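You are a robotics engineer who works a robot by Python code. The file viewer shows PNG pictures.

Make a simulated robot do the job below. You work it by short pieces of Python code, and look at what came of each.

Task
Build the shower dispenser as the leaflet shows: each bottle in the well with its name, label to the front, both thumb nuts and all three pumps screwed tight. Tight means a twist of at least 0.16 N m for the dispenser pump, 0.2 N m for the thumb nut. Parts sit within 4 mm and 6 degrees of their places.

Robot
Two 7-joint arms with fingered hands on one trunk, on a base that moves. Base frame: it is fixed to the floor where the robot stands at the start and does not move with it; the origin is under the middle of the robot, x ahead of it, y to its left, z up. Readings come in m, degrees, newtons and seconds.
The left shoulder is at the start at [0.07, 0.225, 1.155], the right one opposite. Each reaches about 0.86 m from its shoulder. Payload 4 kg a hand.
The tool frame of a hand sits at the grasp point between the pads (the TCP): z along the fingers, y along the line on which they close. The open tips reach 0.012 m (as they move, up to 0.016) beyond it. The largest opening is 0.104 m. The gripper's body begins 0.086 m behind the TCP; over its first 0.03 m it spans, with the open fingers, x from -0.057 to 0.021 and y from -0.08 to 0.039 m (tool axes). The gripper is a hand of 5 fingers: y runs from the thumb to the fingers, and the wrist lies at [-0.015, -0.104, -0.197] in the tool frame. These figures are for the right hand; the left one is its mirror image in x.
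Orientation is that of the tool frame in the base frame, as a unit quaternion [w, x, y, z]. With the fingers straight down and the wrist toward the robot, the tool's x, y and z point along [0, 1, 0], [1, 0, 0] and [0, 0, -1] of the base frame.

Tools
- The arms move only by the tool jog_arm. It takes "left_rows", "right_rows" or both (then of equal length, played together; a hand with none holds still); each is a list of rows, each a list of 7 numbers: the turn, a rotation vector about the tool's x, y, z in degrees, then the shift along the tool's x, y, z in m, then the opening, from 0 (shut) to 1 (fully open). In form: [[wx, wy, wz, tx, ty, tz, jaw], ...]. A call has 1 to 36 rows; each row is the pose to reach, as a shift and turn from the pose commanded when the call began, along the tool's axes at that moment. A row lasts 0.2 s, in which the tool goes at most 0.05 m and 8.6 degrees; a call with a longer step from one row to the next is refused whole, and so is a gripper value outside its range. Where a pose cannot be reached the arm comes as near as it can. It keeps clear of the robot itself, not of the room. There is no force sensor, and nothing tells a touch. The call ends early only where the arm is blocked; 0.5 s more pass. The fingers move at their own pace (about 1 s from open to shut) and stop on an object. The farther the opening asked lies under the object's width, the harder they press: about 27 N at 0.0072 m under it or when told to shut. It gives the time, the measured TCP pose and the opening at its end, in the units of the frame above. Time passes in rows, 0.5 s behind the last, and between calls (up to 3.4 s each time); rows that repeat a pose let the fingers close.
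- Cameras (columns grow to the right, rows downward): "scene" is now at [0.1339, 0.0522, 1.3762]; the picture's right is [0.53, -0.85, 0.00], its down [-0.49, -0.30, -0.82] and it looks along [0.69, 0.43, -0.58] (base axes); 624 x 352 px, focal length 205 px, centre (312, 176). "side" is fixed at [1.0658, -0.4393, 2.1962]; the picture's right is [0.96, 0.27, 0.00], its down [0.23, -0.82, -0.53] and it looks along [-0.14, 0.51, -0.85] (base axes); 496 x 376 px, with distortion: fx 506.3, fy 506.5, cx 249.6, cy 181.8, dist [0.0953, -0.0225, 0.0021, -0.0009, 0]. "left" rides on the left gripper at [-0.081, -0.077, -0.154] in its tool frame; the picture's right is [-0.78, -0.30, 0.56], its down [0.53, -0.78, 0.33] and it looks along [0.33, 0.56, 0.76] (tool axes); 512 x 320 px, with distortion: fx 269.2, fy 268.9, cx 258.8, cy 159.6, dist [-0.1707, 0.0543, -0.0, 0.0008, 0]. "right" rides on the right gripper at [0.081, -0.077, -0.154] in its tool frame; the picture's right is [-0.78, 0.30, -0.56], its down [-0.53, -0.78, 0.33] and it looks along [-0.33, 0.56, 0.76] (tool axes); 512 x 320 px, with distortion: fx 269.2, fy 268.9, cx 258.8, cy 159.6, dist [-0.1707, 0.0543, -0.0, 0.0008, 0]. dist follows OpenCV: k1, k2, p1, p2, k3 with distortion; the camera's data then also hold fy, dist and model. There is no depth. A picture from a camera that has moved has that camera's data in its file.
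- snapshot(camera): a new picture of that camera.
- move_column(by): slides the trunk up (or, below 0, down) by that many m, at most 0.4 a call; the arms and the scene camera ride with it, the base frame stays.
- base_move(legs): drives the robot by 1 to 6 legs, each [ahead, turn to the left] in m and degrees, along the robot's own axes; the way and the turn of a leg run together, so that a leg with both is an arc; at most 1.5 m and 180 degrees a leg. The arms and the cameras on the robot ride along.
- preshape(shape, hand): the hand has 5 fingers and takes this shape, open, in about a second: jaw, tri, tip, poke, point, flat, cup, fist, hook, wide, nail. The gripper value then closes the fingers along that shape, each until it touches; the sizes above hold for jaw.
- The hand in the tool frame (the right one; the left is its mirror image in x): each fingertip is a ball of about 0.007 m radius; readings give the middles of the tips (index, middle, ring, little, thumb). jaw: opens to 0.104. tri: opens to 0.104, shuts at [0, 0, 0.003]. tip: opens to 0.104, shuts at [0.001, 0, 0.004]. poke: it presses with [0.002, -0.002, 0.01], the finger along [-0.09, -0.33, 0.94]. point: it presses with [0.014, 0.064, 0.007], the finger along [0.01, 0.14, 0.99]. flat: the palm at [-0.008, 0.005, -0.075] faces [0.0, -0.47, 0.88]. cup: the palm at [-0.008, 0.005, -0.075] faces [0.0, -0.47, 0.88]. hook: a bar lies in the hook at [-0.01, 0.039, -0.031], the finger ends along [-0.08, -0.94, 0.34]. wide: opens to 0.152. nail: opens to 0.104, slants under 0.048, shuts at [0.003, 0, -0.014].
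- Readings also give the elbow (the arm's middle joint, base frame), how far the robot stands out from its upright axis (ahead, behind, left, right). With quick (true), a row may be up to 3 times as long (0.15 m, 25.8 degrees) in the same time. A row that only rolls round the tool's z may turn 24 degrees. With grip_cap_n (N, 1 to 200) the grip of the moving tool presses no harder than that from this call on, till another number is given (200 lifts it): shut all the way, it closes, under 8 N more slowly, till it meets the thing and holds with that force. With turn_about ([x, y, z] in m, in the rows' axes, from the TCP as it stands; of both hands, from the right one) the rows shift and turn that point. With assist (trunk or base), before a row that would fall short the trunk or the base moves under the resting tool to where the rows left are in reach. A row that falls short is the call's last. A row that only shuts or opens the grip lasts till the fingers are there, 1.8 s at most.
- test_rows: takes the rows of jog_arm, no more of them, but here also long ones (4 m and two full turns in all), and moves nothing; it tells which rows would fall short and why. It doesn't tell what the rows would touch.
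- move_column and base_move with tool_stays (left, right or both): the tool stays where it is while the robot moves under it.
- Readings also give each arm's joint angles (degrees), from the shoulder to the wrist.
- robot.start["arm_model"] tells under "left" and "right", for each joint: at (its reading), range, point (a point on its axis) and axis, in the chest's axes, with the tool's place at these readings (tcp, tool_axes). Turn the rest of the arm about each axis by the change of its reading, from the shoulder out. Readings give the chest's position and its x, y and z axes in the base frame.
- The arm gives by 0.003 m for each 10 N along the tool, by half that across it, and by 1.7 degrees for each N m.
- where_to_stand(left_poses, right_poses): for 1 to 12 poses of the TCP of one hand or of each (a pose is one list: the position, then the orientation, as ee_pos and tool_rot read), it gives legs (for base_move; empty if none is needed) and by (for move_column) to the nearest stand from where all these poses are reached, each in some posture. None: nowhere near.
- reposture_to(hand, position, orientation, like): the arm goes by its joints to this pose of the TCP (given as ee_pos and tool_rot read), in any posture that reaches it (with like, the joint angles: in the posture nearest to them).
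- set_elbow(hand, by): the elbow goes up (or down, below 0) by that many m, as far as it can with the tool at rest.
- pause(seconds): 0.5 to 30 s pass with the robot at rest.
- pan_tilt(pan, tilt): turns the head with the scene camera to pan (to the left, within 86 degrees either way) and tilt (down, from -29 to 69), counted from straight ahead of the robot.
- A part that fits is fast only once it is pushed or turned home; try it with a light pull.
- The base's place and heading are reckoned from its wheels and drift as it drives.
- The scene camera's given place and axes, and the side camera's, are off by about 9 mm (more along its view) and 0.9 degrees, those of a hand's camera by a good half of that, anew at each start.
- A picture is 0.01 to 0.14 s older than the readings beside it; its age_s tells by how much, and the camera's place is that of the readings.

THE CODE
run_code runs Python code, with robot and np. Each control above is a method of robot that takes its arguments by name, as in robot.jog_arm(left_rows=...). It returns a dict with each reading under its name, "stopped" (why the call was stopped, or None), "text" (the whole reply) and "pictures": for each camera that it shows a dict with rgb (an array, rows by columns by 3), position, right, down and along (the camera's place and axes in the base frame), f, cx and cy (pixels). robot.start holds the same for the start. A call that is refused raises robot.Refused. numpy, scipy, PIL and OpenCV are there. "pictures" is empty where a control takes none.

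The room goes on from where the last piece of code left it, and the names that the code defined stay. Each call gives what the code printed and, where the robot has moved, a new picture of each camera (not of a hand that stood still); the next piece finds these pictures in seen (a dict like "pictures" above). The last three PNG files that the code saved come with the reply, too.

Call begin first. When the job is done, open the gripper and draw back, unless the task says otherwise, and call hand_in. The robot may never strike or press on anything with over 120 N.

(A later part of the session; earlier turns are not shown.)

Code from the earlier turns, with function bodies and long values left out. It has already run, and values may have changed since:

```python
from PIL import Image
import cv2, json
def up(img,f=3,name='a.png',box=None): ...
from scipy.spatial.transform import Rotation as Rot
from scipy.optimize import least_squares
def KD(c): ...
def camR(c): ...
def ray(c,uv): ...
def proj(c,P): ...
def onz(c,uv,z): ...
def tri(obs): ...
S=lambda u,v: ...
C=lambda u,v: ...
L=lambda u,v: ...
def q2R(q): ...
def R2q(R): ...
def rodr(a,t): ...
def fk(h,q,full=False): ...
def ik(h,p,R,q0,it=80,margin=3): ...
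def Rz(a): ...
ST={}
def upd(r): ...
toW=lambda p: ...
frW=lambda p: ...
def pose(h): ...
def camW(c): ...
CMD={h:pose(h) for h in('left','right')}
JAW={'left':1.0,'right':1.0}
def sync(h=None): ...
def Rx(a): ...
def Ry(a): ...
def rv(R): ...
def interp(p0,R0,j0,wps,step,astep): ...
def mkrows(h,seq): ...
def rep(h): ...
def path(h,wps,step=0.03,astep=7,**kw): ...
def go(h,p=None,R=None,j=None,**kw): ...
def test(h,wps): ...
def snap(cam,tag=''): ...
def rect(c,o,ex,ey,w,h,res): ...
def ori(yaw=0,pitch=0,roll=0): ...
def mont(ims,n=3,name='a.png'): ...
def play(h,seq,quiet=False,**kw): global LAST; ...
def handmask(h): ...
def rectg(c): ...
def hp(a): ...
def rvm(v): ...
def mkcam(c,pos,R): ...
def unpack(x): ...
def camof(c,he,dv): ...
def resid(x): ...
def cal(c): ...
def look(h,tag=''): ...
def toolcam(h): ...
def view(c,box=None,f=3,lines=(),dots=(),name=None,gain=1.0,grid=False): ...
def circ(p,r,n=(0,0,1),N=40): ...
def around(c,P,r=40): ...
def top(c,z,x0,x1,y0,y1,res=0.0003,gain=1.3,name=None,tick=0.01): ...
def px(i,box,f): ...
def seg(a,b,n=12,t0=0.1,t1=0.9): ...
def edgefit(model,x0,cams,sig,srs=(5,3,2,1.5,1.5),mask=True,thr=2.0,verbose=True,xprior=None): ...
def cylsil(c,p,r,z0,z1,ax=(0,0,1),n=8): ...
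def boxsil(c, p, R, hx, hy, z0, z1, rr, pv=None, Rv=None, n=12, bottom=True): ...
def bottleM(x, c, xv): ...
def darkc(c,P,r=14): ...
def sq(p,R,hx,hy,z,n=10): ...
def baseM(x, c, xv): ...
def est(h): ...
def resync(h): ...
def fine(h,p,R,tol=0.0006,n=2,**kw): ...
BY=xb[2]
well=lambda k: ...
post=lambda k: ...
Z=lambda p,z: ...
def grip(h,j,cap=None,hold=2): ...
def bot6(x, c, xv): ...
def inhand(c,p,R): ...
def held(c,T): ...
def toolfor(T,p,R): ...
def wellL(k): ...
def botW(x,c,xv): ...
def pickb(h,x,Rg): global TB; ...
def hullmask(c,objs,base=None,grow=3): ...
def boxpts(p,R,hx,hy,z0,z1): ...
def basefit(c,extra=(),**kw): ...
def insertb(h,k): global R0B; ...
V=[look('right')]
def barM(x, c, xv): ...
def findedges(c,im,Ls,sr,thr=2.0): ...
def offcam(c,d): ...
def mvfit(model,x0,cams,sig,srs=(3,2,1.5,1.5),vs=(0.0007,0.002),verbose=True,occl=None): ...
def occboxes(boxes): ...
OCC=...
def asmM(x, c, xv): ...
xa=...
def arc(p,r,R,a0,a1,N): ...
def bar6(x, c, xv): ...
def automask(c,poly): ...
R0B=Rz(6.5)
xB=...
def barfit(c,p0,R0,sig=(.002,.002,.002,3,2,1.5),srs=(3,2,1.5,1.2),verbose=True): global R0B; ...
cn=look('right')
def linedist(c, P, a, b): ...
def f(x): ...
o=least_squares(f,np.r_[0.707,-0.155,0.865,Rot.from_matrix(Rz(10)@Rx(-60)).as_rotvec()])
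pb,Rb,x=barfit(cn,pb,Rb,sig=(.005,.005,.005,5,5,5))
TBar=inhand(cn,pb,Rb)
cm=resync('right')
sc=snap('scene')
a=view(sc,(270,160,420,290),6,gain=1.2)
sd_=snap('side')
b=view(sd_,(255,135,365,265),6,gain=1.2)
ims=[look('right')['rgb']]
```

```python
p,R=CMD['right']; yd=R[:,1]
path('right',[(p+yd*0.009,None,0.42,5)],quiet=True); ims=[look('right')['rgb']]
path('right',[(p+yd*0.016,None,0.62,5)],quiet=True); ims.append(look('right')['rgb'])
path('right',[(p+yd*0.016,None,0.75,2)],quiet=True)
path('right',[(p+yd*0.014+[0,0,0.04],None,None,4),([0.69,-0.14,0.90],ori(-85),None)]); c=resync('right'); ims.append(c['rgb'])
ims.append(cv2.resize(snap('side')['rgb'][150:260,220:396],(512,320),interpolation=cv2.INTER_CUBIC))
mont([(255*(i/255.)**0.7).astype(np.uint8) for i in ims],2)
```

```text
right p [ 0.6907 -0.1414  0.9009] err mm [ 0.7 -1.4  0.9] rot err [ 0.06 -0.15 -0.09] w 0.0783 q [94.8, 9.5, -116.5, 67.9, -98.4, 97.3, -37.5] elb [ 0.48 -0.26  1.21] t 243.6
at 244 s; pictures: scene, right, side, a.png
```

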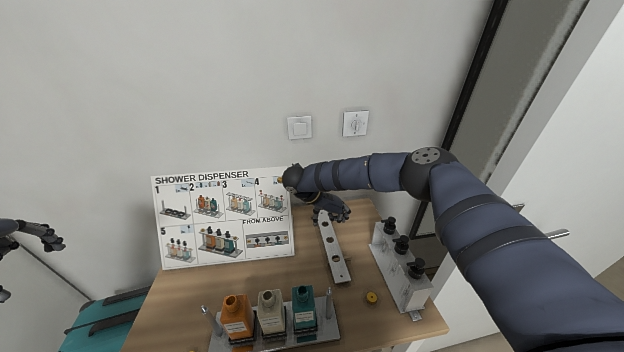

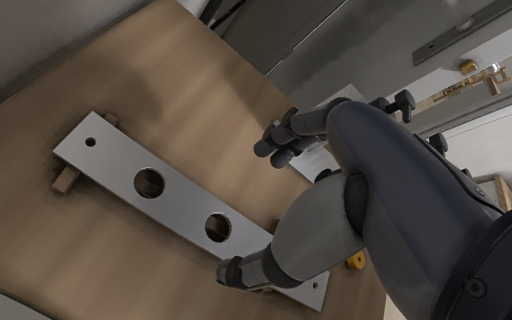

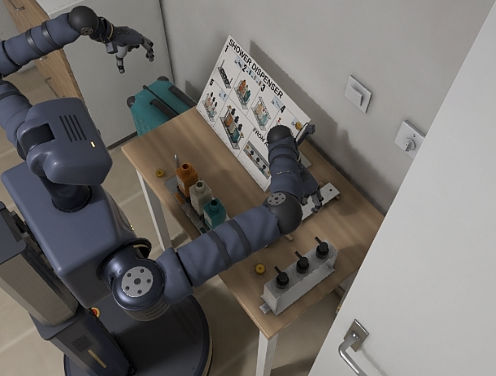

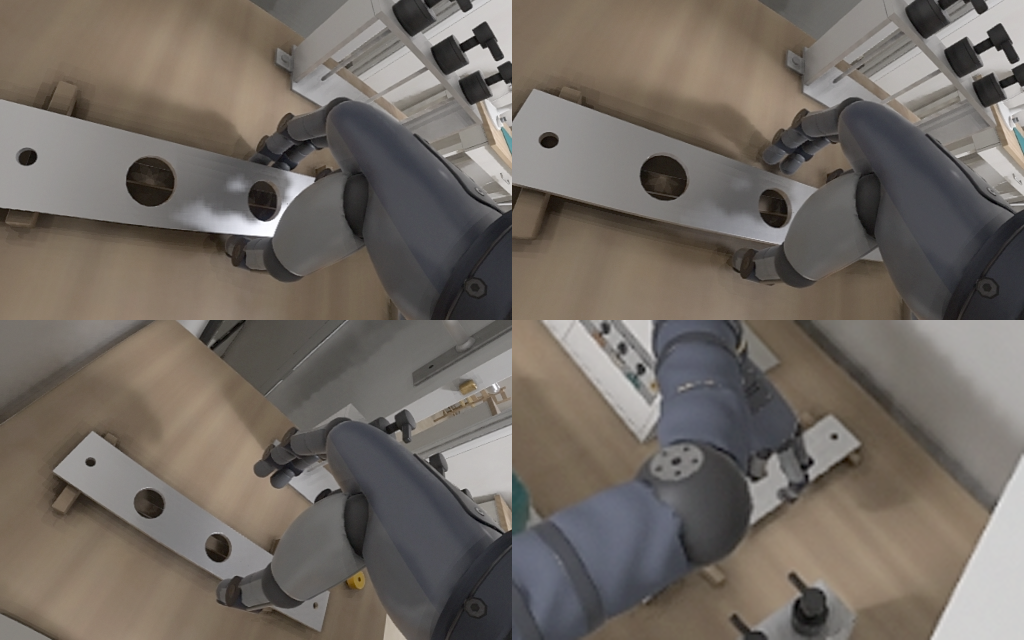

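```python
MB0=automask(None,[(345,88),(512,195),(512,320),(392,320),(378,275),(364,254),(320,280),(290,294),(212,292),(212,246),(262,240),(275,205),(290,190),(245,165),(248,135),(275,108)]); MB=MB0
a=onz(c,(90,142),0.8172);b=onz(c,(316,285),0.8172); print(a,b,np.linalg.norm(a-b))
pb,Rb,x=barfit(c,(a+b)/2,Rz(np.degrees(np.arctan2(*(a-b)[1::-1]))),sig=(.003,.003,.001,.3,.3,1.5))
yaw=Rot.from_matrix(Rb).as_euler('ZYX',degrees=True)[0]; print(pb,yaw)
Rg=ori(yaw-90)
go('right',Z(pb,0.845),Rg,0.66,step=0.02,quiet=True)
c=resync('right'); pb,Rb,x=barfit(c,pb,Rz(yaw),sig=(.003,.003,.001,.3,.3,1.5)); yaw=Rot.from_matrix(Rb).as_euler('ZYX',degrees=True)[0]; Rg=ori(yaw-90)
c=fine('right',Z(pb,pb[2]+0.0018),Rg,step=0.01)
def barstate(T=None,name=None,sig=(.002,.002,.002,4,2,1.5),srs=(4,3,2,1.5,1.2)):
    global TBar
    c=look('right'); pb_,Rb_,x=barfit(c,*(held(c,TBar) if T is None else T),sig=sig,srs=srs,verbose=False); TBar=inhand(c,pb_,Rb_)
    print('bar in hand mm',np.round(TBar[0]*1000,1),'rot',np.round(rv(TBar[1]@np.diag([1,-1,-1])),2),'world',pb_,np.round(Rot.from_matrix(Rb_).as_euler('ZYX',degrees=True),2))
    return c,view(c,(0,20,400,320),2,bar6(x,c,x),gain=1.4,name=name)
c,i0=barstate((pb,Rb))
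grip('right',0.53,6)
grip('right',0.43,6,hold=3)
c,i1=barstate(); mont([i0,i1],2)
```

```text
[ 0.8126 -0.1388  0.8172] [ 0.5419 -0.1483  0.8172] 0.2708708646436804
fit [ 0.6779 -0.1431  0.8174 -0.3699  0.0439 -0.2852  0.1519  0.024   0.0138  0.004   0.0044] n 189 rms px 0.34
[ 0.6779 -0.1431  0.8174] 1.7281128014298404
fit [ 0.6779 -0.1433  0.8174 -0.0661  0.0102  0.0156  0.1519  0.024   0.0138  0.004   0.0044] n 195 rms px 0.29
right fine err mm [-0.3 -0.9 -0.3] deg [ 0.07  0.16 -0.13] w 0.0694 q [86.3, 7.5, -119.0, 63.1, -100.8, 92.8, -33.0] t 246.1
bar in hand mm [ 0.6 -0.1  1.5] rot [-0.02  0.22 -0.1 ] world [ 0.6782 -0.1441  0.8174] [ 1.72 -0.06  0.06]
right width 0.0554 tips [[9.6, 35.1, 4.0], [-9.3, 35.7, 4.1], [-0.3, -35.4, 2.8]]
right width 0.0453 tips [[8.8, 29.5, 3.5], [-9.4, 30.2, 3.9], [0.2, -30.1, 3.1]]
bar in hand mm [0.4 0.5 1.6] rot [ 0.06  0.24 -0.11] world [ 0.6781 -0.1449  0.8174] [ 1.72 -0.06  0.08]
at 249 s; pictures: scene, right, side, a.png
```

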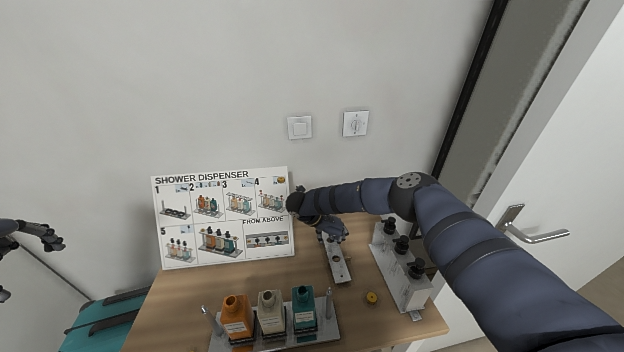

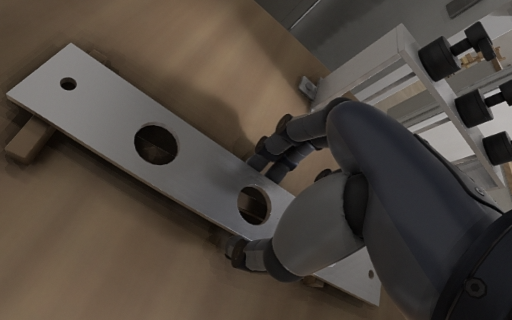

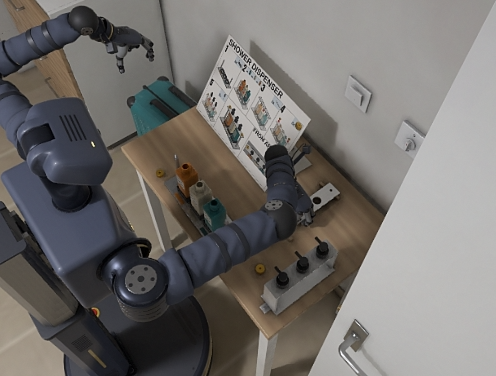

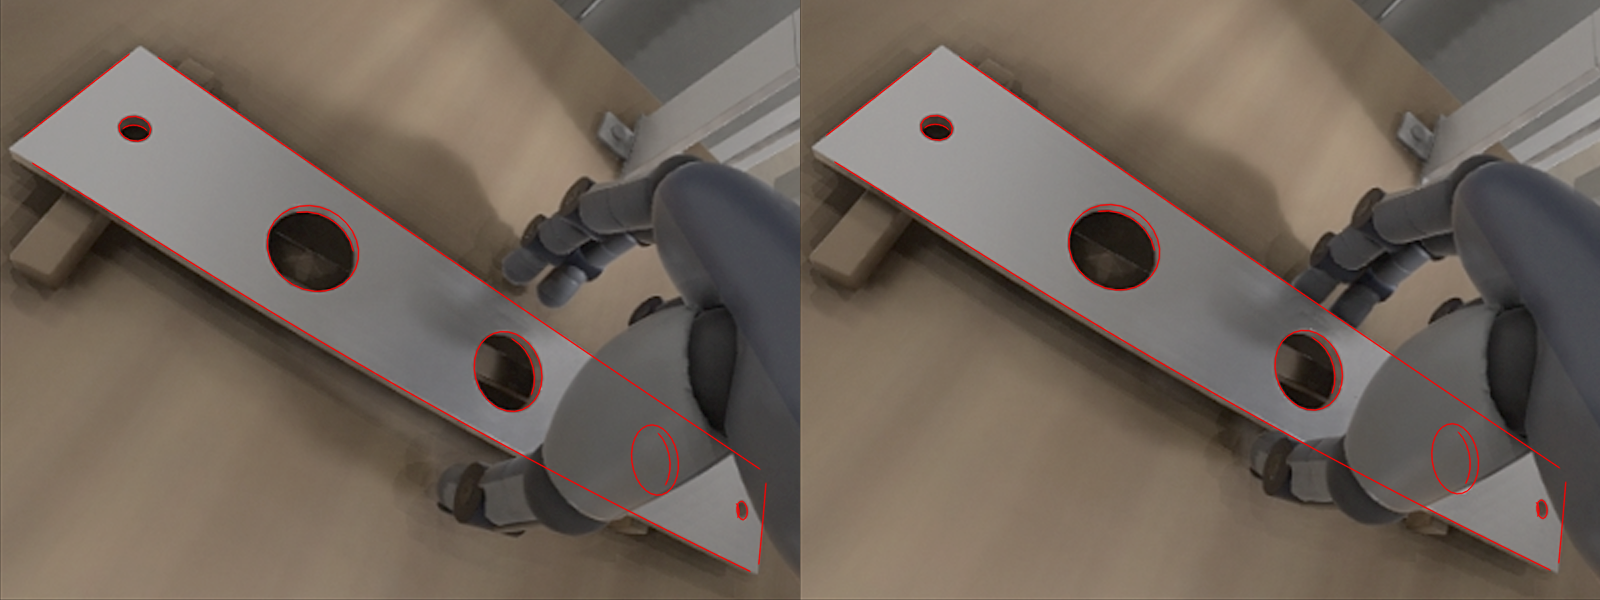

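```python
p,R=CMD['right']; go('right',p+[0,0,0.006],step=0.002)
c,i0=barstate()
upd(robot.pause(seconds=4)); print(ST['right_width'])
c,i1=barstate(); mont([i0,i1],2)
```

```text
right p [ 0.6776 -0.143   0.8236] err mm [-0.   1.3 -1.2] rot err [ 0.02  0.04 -0.04] w 0.0461 q [86.8, 7.6, -118.8, 63.5, -100.6, 93.2, -33.0] elb [ 0.48 -0.25  1.16] t 249.9
bar in hand mm [ 0.4 -0.3  5.1] rot [ 0.32 -0.63  0.18] world [ 0.678  -0.143   0.8186] [1.4  0.77 0.4 ]
0.0439
bar in hand mm [0.  0.4 7. ] rot [ 0.08  0.21 -0.17] world [ 0.6776 -0.1436  0.8173] [ 1.75 -0.07  0.16]
at 254 s; pictures: scene, right, side, a.png
```

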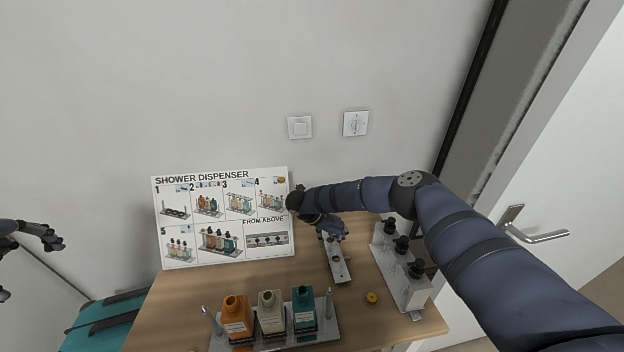

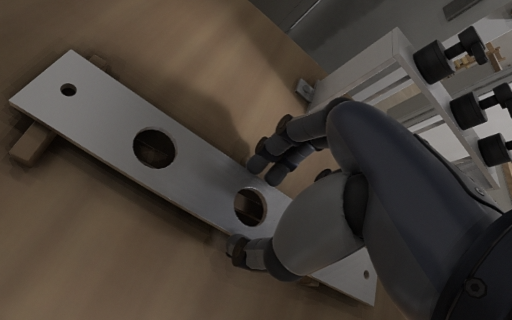

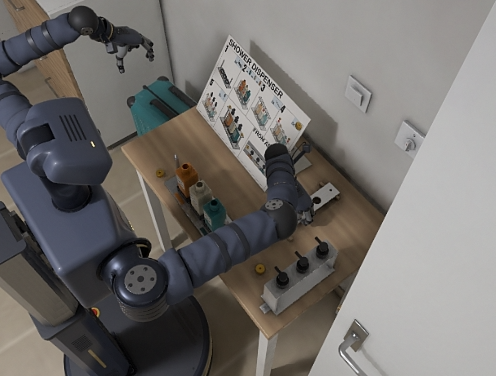

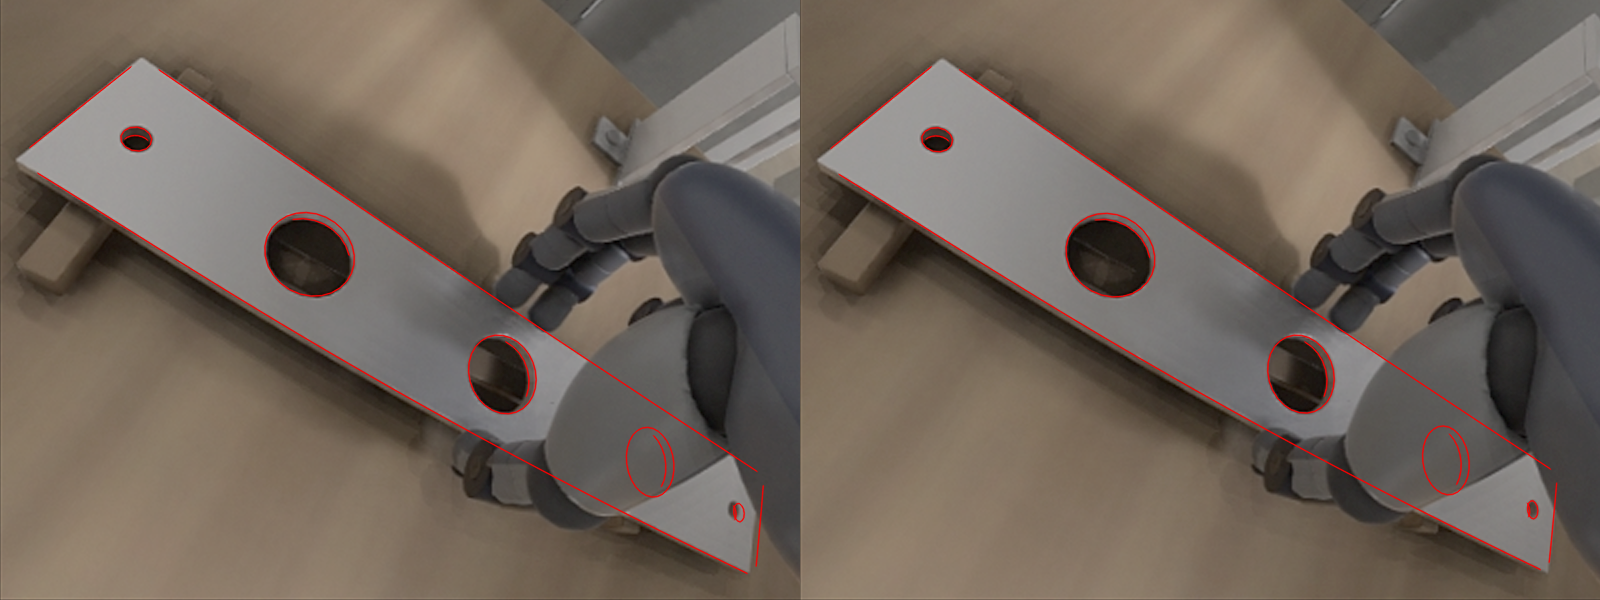

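```python
grip('right',0.58)
c=resync('right'); pb,Rb=held(c,TBar)
c=fine('right',Z(pb,0.8174+0.0012),Rg,step=0.004)
c,i0=barstate((Z(pb,0.8174),Rb))
grip('right',0.50,9)
grip('right',0.38,9,hold=3)
c,i1=barstate()
if abs(rv(TBar[1]@np.diag([1,-1,-1]))[0])<3:
    p,R=CMD['right']; go('right',p+[0,0,0.006],step=0.002)
c,i2=barstate()
upd(robot.pause(seconds=4)); print(ST['right_width'])
c,i3=barstate(); mont([i0,i1,i2,i3],2)
```

```text
right width 0.0612 tips [[9.5, 38.2, 3.5], [-8.6, 38.4, 3.9], [0.6, -37.7, 3.5]]
right fine err mm [1.  0.2 1.2] deg [-0.11 -0.3   0.39] w 0.0612 q [86.6, 7.8, -119.1, 64.0, -101.3, 92.5, -32.7] t 256.2
bar in hand mm [-0.  -1.2  2.7] rot [ 0.21 -0.2   0.3 ] world [ 0.678  -0.1431  0.8171] [ 1.83 -0.09  0.09]
right width 0.0491 tips [[8.7, 30.7, 4.2], [-9.2, 33.0, 4.5], [1.1, -30.3, 3.1]]
right width 0.0437 tips [[7.7, 28.8, 3.6], [-8.8, 29.9, 4.4], [0.3, -29.2, 3.0]]
bar in hand mm [-0.1  0.6  2.5] rot [ 0.39 -0.21  0.01] world [ 0.6781 -0.1449  0.8172] [ 2.1  -0.09  0.25]
right p [ 0.6776 -0.1442  0.8256] err mm [-0.5 -0.  -0.2] rot err [-0.04 -0.02  0.06] w 0.0436 q [87.2, 8.1, -118.9, 64.5, -101.0, 93.0, -32.7] elb [ 0.48 -0.25  1.17] t 259.8
bar in hand mm [-0.1  0.6  2.9] rot [0.56 0.94 0.2 ] world [ 0.6778 -0.1452  0.8227] [ 1.92 -1.19  0.42]
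0.0436
bar in hand mm [-0.   0.6  3. ] rot [0.53 0.8  0.2 ] world [ 0.6793 -0.1454  0.8229] [ 1.92 -1.11  0.42]
at 264 s; pictures: scene, side, a.png
```

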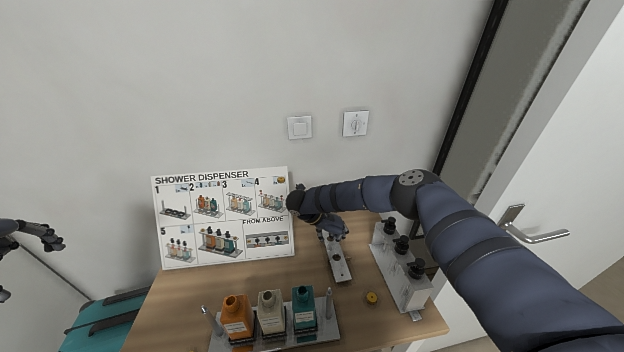

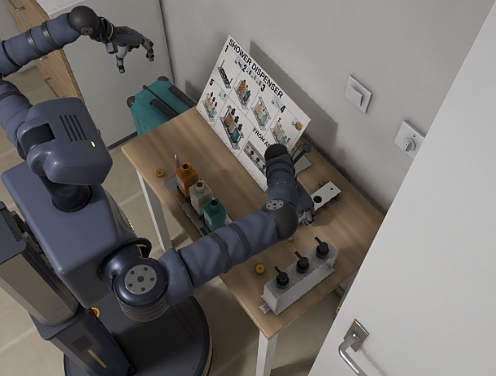

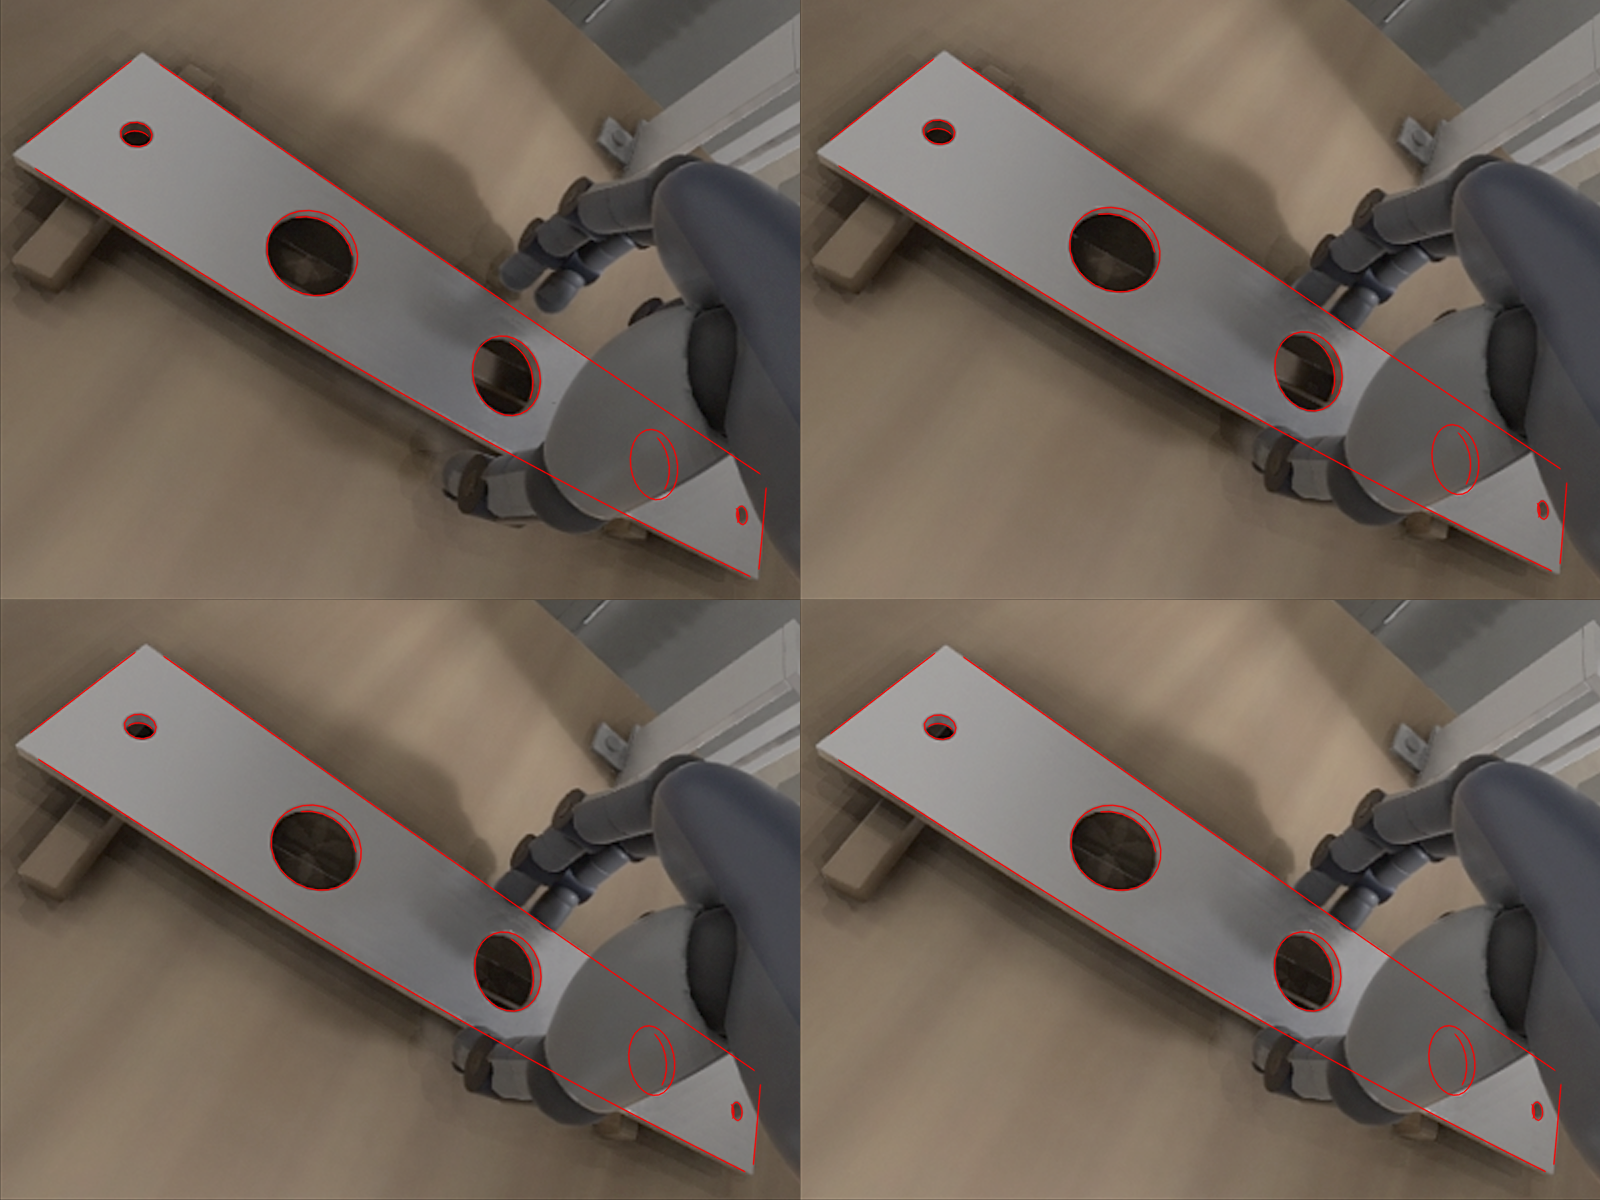

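```python
def smooth(h,wps,step=0.012,astep=3.5,**kw):
    # ease in and out along a polyline of poses
    p0,R0=CMD[h]; fine_=interp(p0,R0,JAW[h],wps,step/10,astep/10); n=len(fine_); N=max(3,int(np.ceil(n/10*1.35)))
    t=np.linspace(0,1,N+1)[1:]; a=0.26; v=1/(1-a)
    u=np.where(t<a,v*t*t/(2*a),np.where(t>1-a,1-v*(1-t)**2/(2*a),v*(t-a/2)))
    return play(h,[fine_[max(0,min(n-1,int(round(k*n))-1))] for k in u],**kw)
p,R=CMD['right']
smooth('right',[(p+[-0.01,0,0.05],R,None)],step=0.008)
c,i0=barstate()
smooth('right',[([0.64,-0.14,0.99],R,None)])
c,i1=barstate(); mont([i0,i1],2)
```

```text
right p [ 0.6672 -0.1438  0.8763] err mm [-0.8  0.4  0.5] rot err [ 0.1   0.55 -0.1 ] w 0.0436 q [92.8, 11.0, -116.8, 71.8, -98.4, 97.5, -31.6] elb [ 0.48 -0.27  1.2 ] t 266.0
bar in hand mm [0.  0.6 2.9] rot [0.41 0.73 0.25] world [ 0.6674 -0.1453  0.8733] [ 1.8  -0.44  0.36]
right p [ 0.6413 -0.1399  0.9896] err mm [ 1.3  0.1 -0.4] rot err [ 0.1   0.55 -0.04] w 0.0436 q [108.7, 13.5, -117.8, 83.1, -86.2, 102.7, -29.8] elb [ 0.46 -0.29  1.29] t 269.1
bar in hand mm [0.  0.5 2.8] rot [ 0.01  0.26 -0.66] world [ 0.6406 -0.1402  0.987 ] [ 2.76 -0.04 -0.04]
at 269 s; pictures: scene, right, side, a.png
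```

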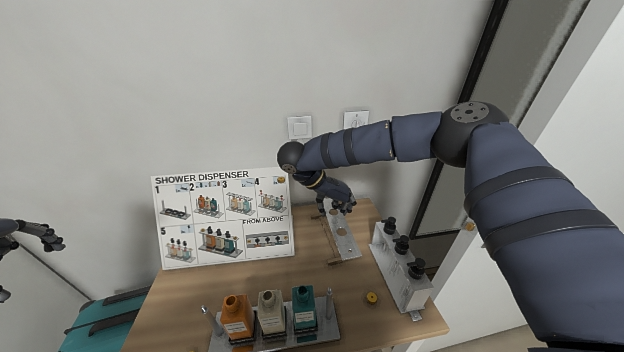

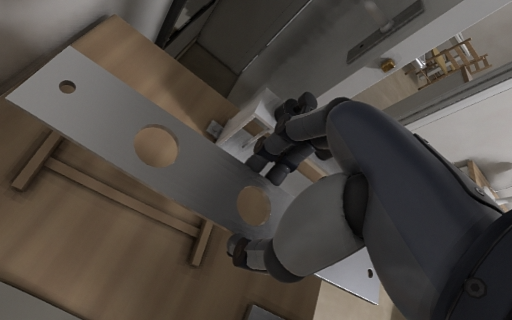

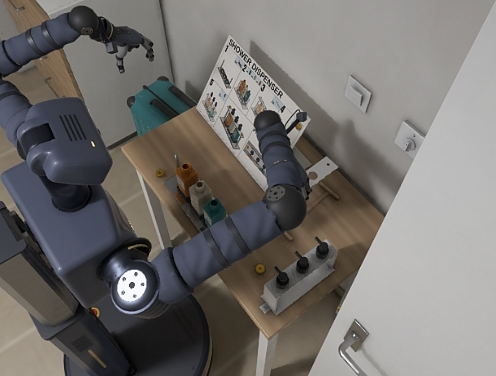

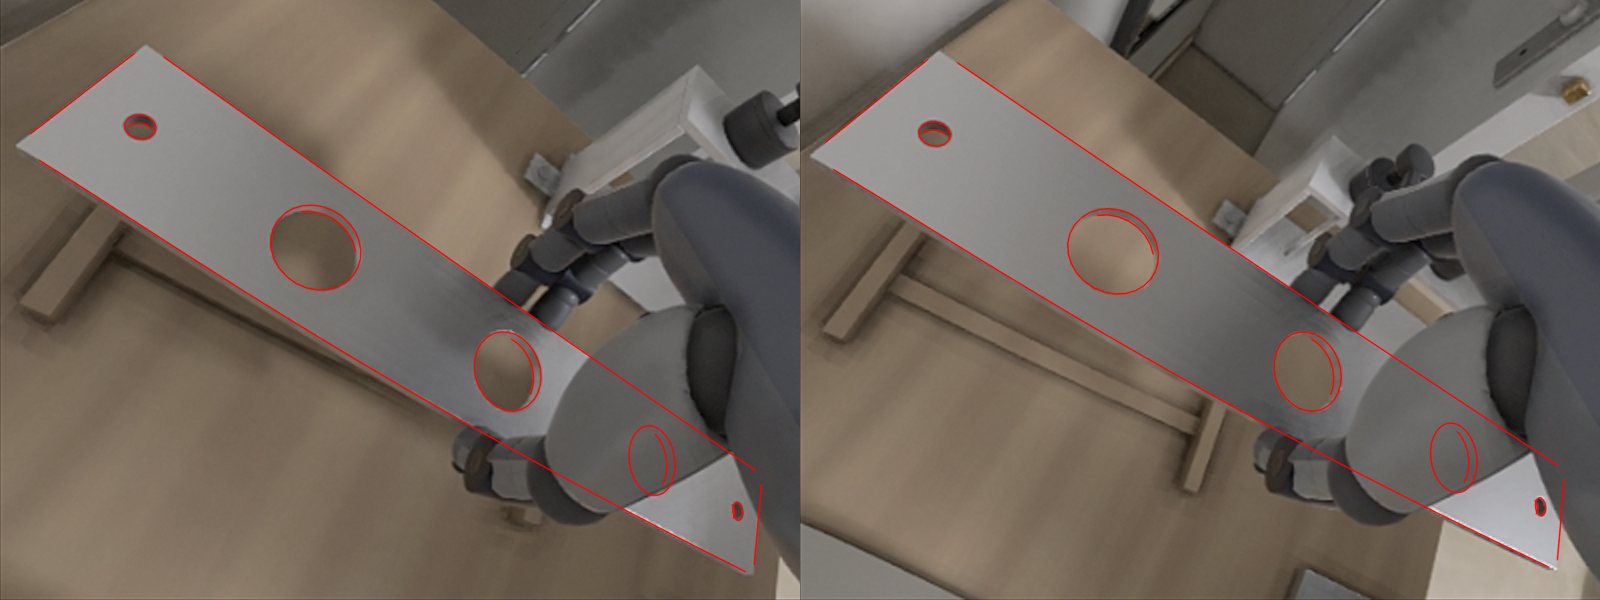

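```python
wps=[([0.57,-0.10,0.995],ori(-70),None),([0.52,-0.02,0.995],ori(-20),None),([0.452,0.048,0.99],ori(BY),None)]
test('right',wps+[([0.452,0.048,0.935],ori(BY),None)])
smooth('right',wps,step=0.012,astep=4)
c,i0=barstate()
view(c,(0,0,420,320),3,asmM(xa,c,xa),name='a.png',gain=1.4);
```

```text
every row is in reach
right fingertips at the last pose, as now bent (base frame): [[0.761, 0.283, 0.933], [0.776, 0.27, 0.933], [0.767, 0.235, 1.003], [0.775, 0.226, 1.007], [0.731, 0.231, 0.934]]
right p [0.4553 0.0473 0.9925] err mm [ 3.3 -0.7  2.5] rot err [ 0.36  0.36 -0.03] w 0.0433 q [114.8, 3.4, -107.4, 126.3, -110.2, 83.1, -53.0] elb [ 0.45 -0.23  1.33] t 277.3
bar in hand mm [0.5 0.3 3. ] rot [0.01 1.01 0.23] world [0.4548 0.0481 0.9891] [88.62 -1.38  0.38]
at 277 s; pictures: scene, right, side, a.png
```

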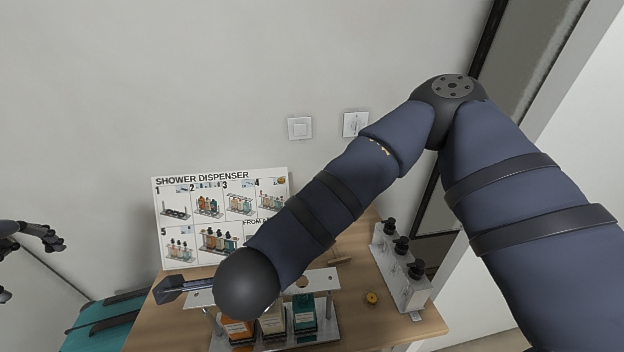

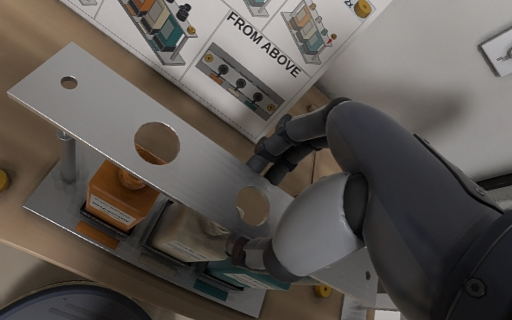

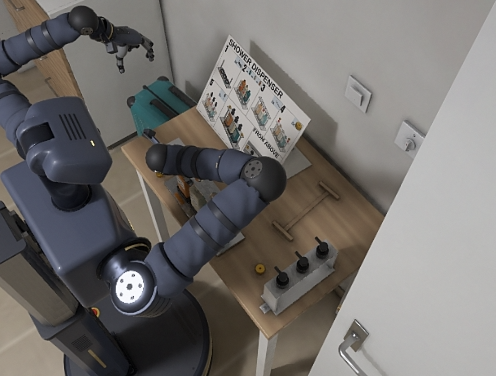

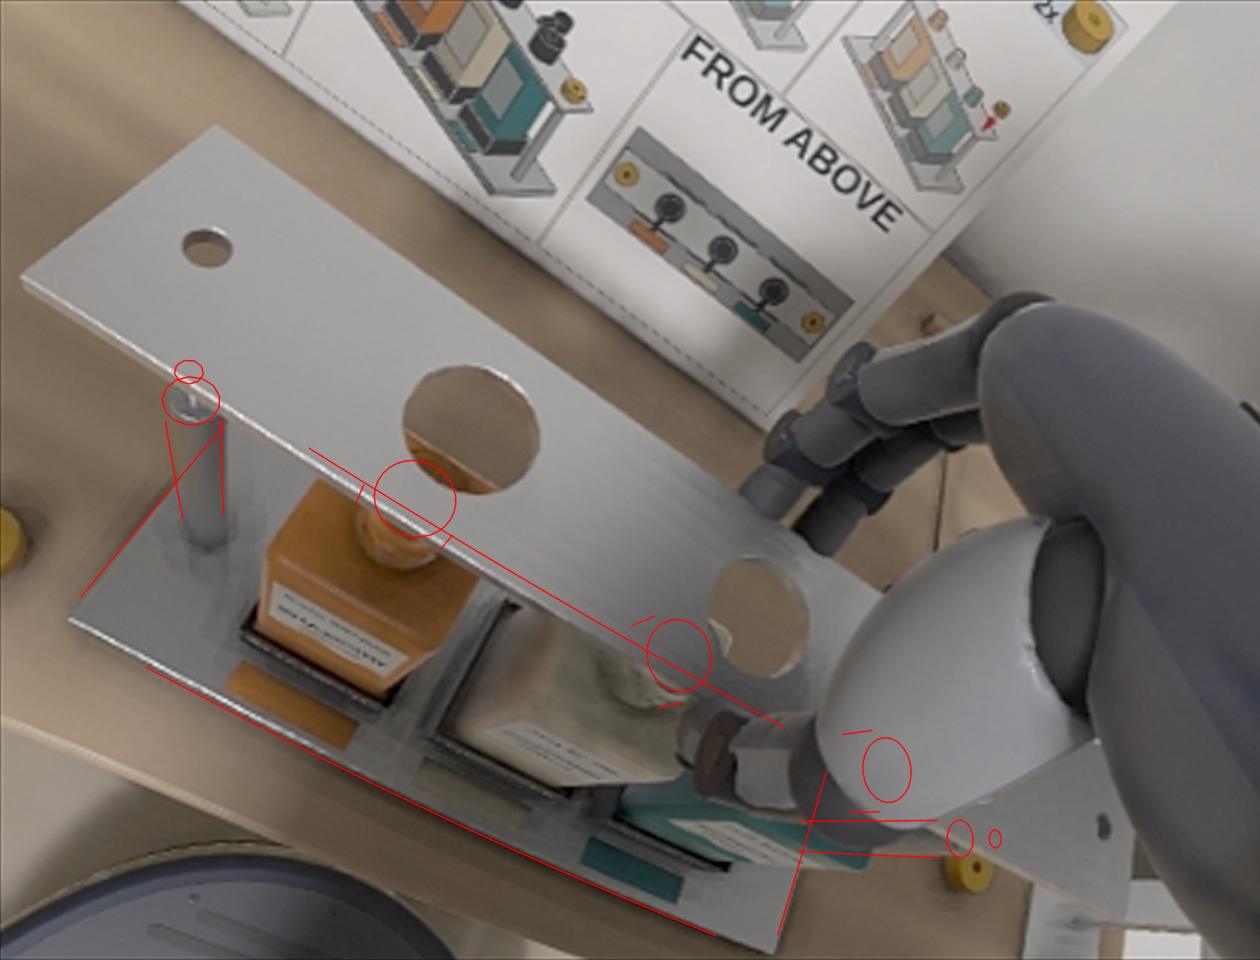

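```python
def asmT(x,c,xv):
    # asmM + 17 tag x,18 tag hx,19 tag hy,20 tag z, 21 plate hx, 22 plate hy
    p=np.array([x[0],x[1],0]);R=Rz(x[2]); L=sq(p,R,x[21],x[22],x[15],24)+asmM(x,c,xv)[4:]
    for k in(1,-1): L+=sq(p+R@[x[17],k*.075,0],R,x[18],x[19],x[20],8)
    return L
xA,VV,sd=mvfit(asmT,[*xa,-0.0395,0.0055,0.022,0.8115,0.0499,0.1543],V,[.003,.003,1,.001,.002,.002,.002,.0005,.001]+[.002]*6+[.002,.0005,.002,.001,.002,.002,.001,.001],occl=occboxes(OCC))
def locate(c,extra=(),mask=None,model=None,vs=(0.003,0.006),srs=(4,3,2,1.5)):
    d=dict(c); d['mask']=MB0 if mask is None else mask
    _,cc,_=mvfit(model or asmT,xA,[d],np.zeros(len(xA)),srs=srs,vs=vs,occl=occboxes(OCC+list(extra)),verbose=False)
    return cc[0]
def barrel(show=True):
    c,_=barstate(); pb,Rb=held(c,TBar)
    k=locate(c,[(pb,Rb,[-.154,-.027,-.005],[.154,.027,.001])])
    pb,Rb=held(k,TBar); o=np.array([xA[0],xA[1],0]); Ra=Rz(xA[2])
    print('  shift of view mm',np.round((k['tp2']-c['tp2'])*1000,1),np.round(rv(k['tR2']@c['tR2'].T),2))
    print('  holes vs studs mm: L',np.round((pb+Rb@[.135,0,-.004]-o)@Ra*1000-[0,135,0],1),'R',np.round((pb+Rb@[-.135,0,-.004]-o)@Ra*1000+[0,135,0],1))
    global R0B
    R0B=Rb; x=np.r_[pb,0,0,0,xB[6:]]
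    if show: view(k,(0,20,400,320),3.5,asmT(xA,k,xA)+[(l,1) for l in bar6(x,k,x)],name='a.png',gain=1.4)
    CMD['right']=(k['tp2'],k['tR2'])
    return k
k=barrel(False)
AO=np.array([xA[0],xA[1],0]); AY=xA[2]
pt,Rt=toolfor(TBar,Z(AO,0.9655),Rz(90+AY)); smooth('right',[(pt,Rt,None)],step=0.006,astep=1)
k=barrel()
```

```text
mv [ 0.4505  0.0503 -1.2198  0.1349  0.9285  0.9444  0.9548  0.0094  0.0119 -0.0004  0.0004 -0.0005 -0.0006 -0.0002  0.0001  0.8074  0.0031 -0.04    0.0059
  0.0241  0.8088  0.0501  0.1549] n 1200 rms 0.3
bar in hand mm [0.5 0.2 3. ] rot [-0.08  1.    0.26] world [0.4547 0.0481 0.989 ] [88.59 -1.37  0.3 ]
  shift of view mm [-1.3  0.9 -0.2] [ 0.06 -0.02  0.07]
  holes vs studs mm: L [  3.2  -1.2 988.2] R [  2.6  -1.1 981.5]
right p [0.4508 0.0498 0.9686] err mm [ 0.5 -0.1  0.1] rot err [-0.28  0.07 -0.11] w 0.0433 q [112.7, 0.4, -110.2, 125.5, -112.4, 83.7, -50.8] elb [ 0.46 -0.21  1.31] t 279.0
bar in hand mm [0.5 0.4 3.1] rot [-0.09  1.3   0.25] world [0.451  0.0498 0.9655] [88.64 -0.07 -0.02]
  shift of view mm [-0.5  0.1 -0.4] [-0.03  0.11  0.09]
  holes vs studs mm: L [  0.1  -0.5 961.2] R [ -0.2  -0.5 961. ]
at 279 s; pictures: scene, right, side, a.png
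```

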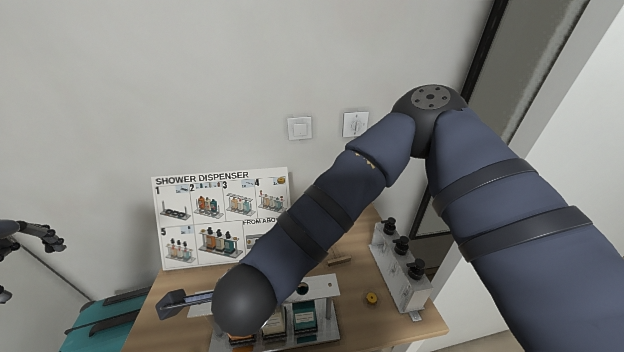

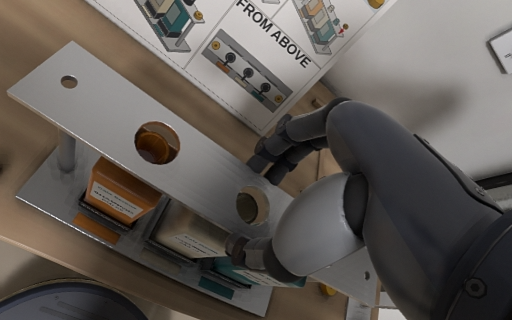

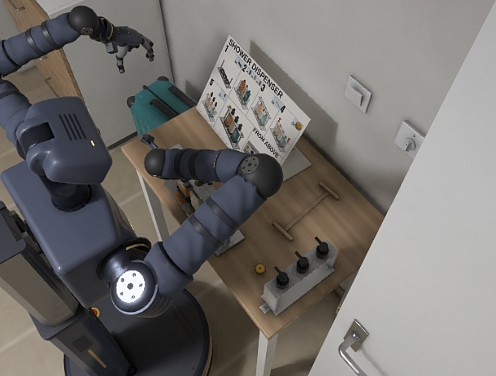

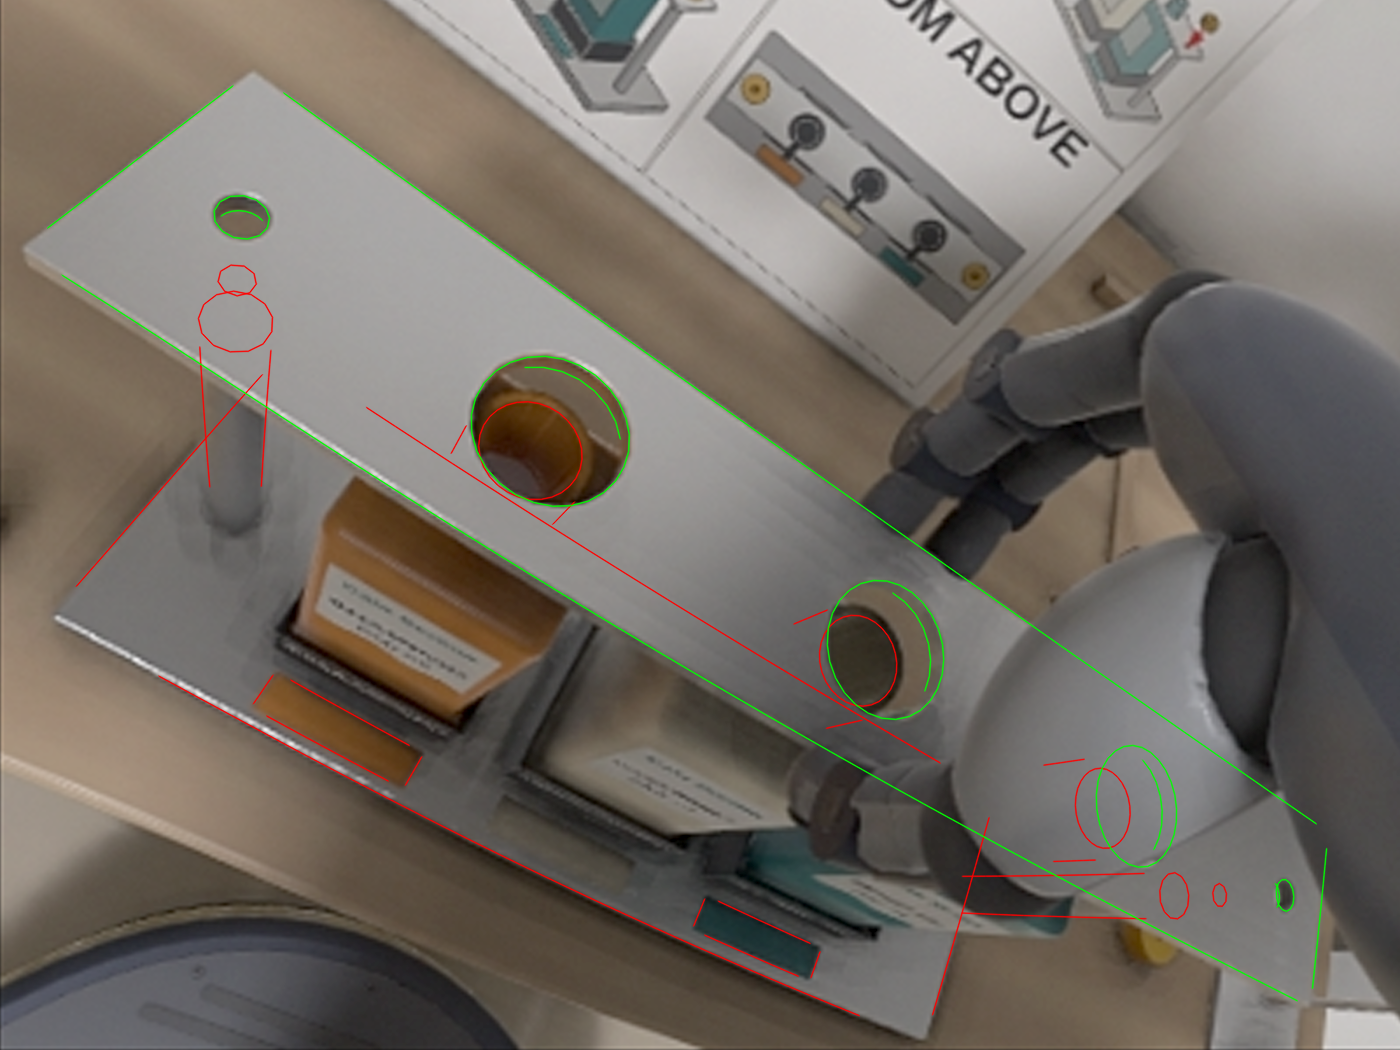

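```python
pt,Rt=toolfor(TBar,Z(AO,0.9510),Rz(90+AY)); smooth('right',[(pt,Rt,None)],step=0.003,astep=1)
k=barrel()
mont([view(k,b,8,gain=1.5) for b in((35,50,105,120),(120,105,190,175),(220,170,290,240),(330,240,400,310))],2,'b.png')
```

```text
right p [0.4503 0.0497 0.9543] err mm [ 0.1 -0.1  0.2] rot err [ 0.03  0.06 -0.1 ] w 0.0433 q [111.2, -0.6, -111.8, 125.1, -114.4, 83.5, -49.6] elb [ 0.46 -0.2   1.31] t 280.5
bar in hand mm [0.6 0.3 3. ] rot [-0.33  0.92  0.32] world [0.4508 0.05   0.9512] [88.58  0.35 -0.23]
  shift of view mm [-1.2  0.9  0.6] [ 0.04 -0.08  0.11]
  holes vs studs mm: L [ -0.7   0.6 947. ] R [ -1.1   0.6 948.5]
at 281 s; pictures: scene, right, side, a.png, b.png
```

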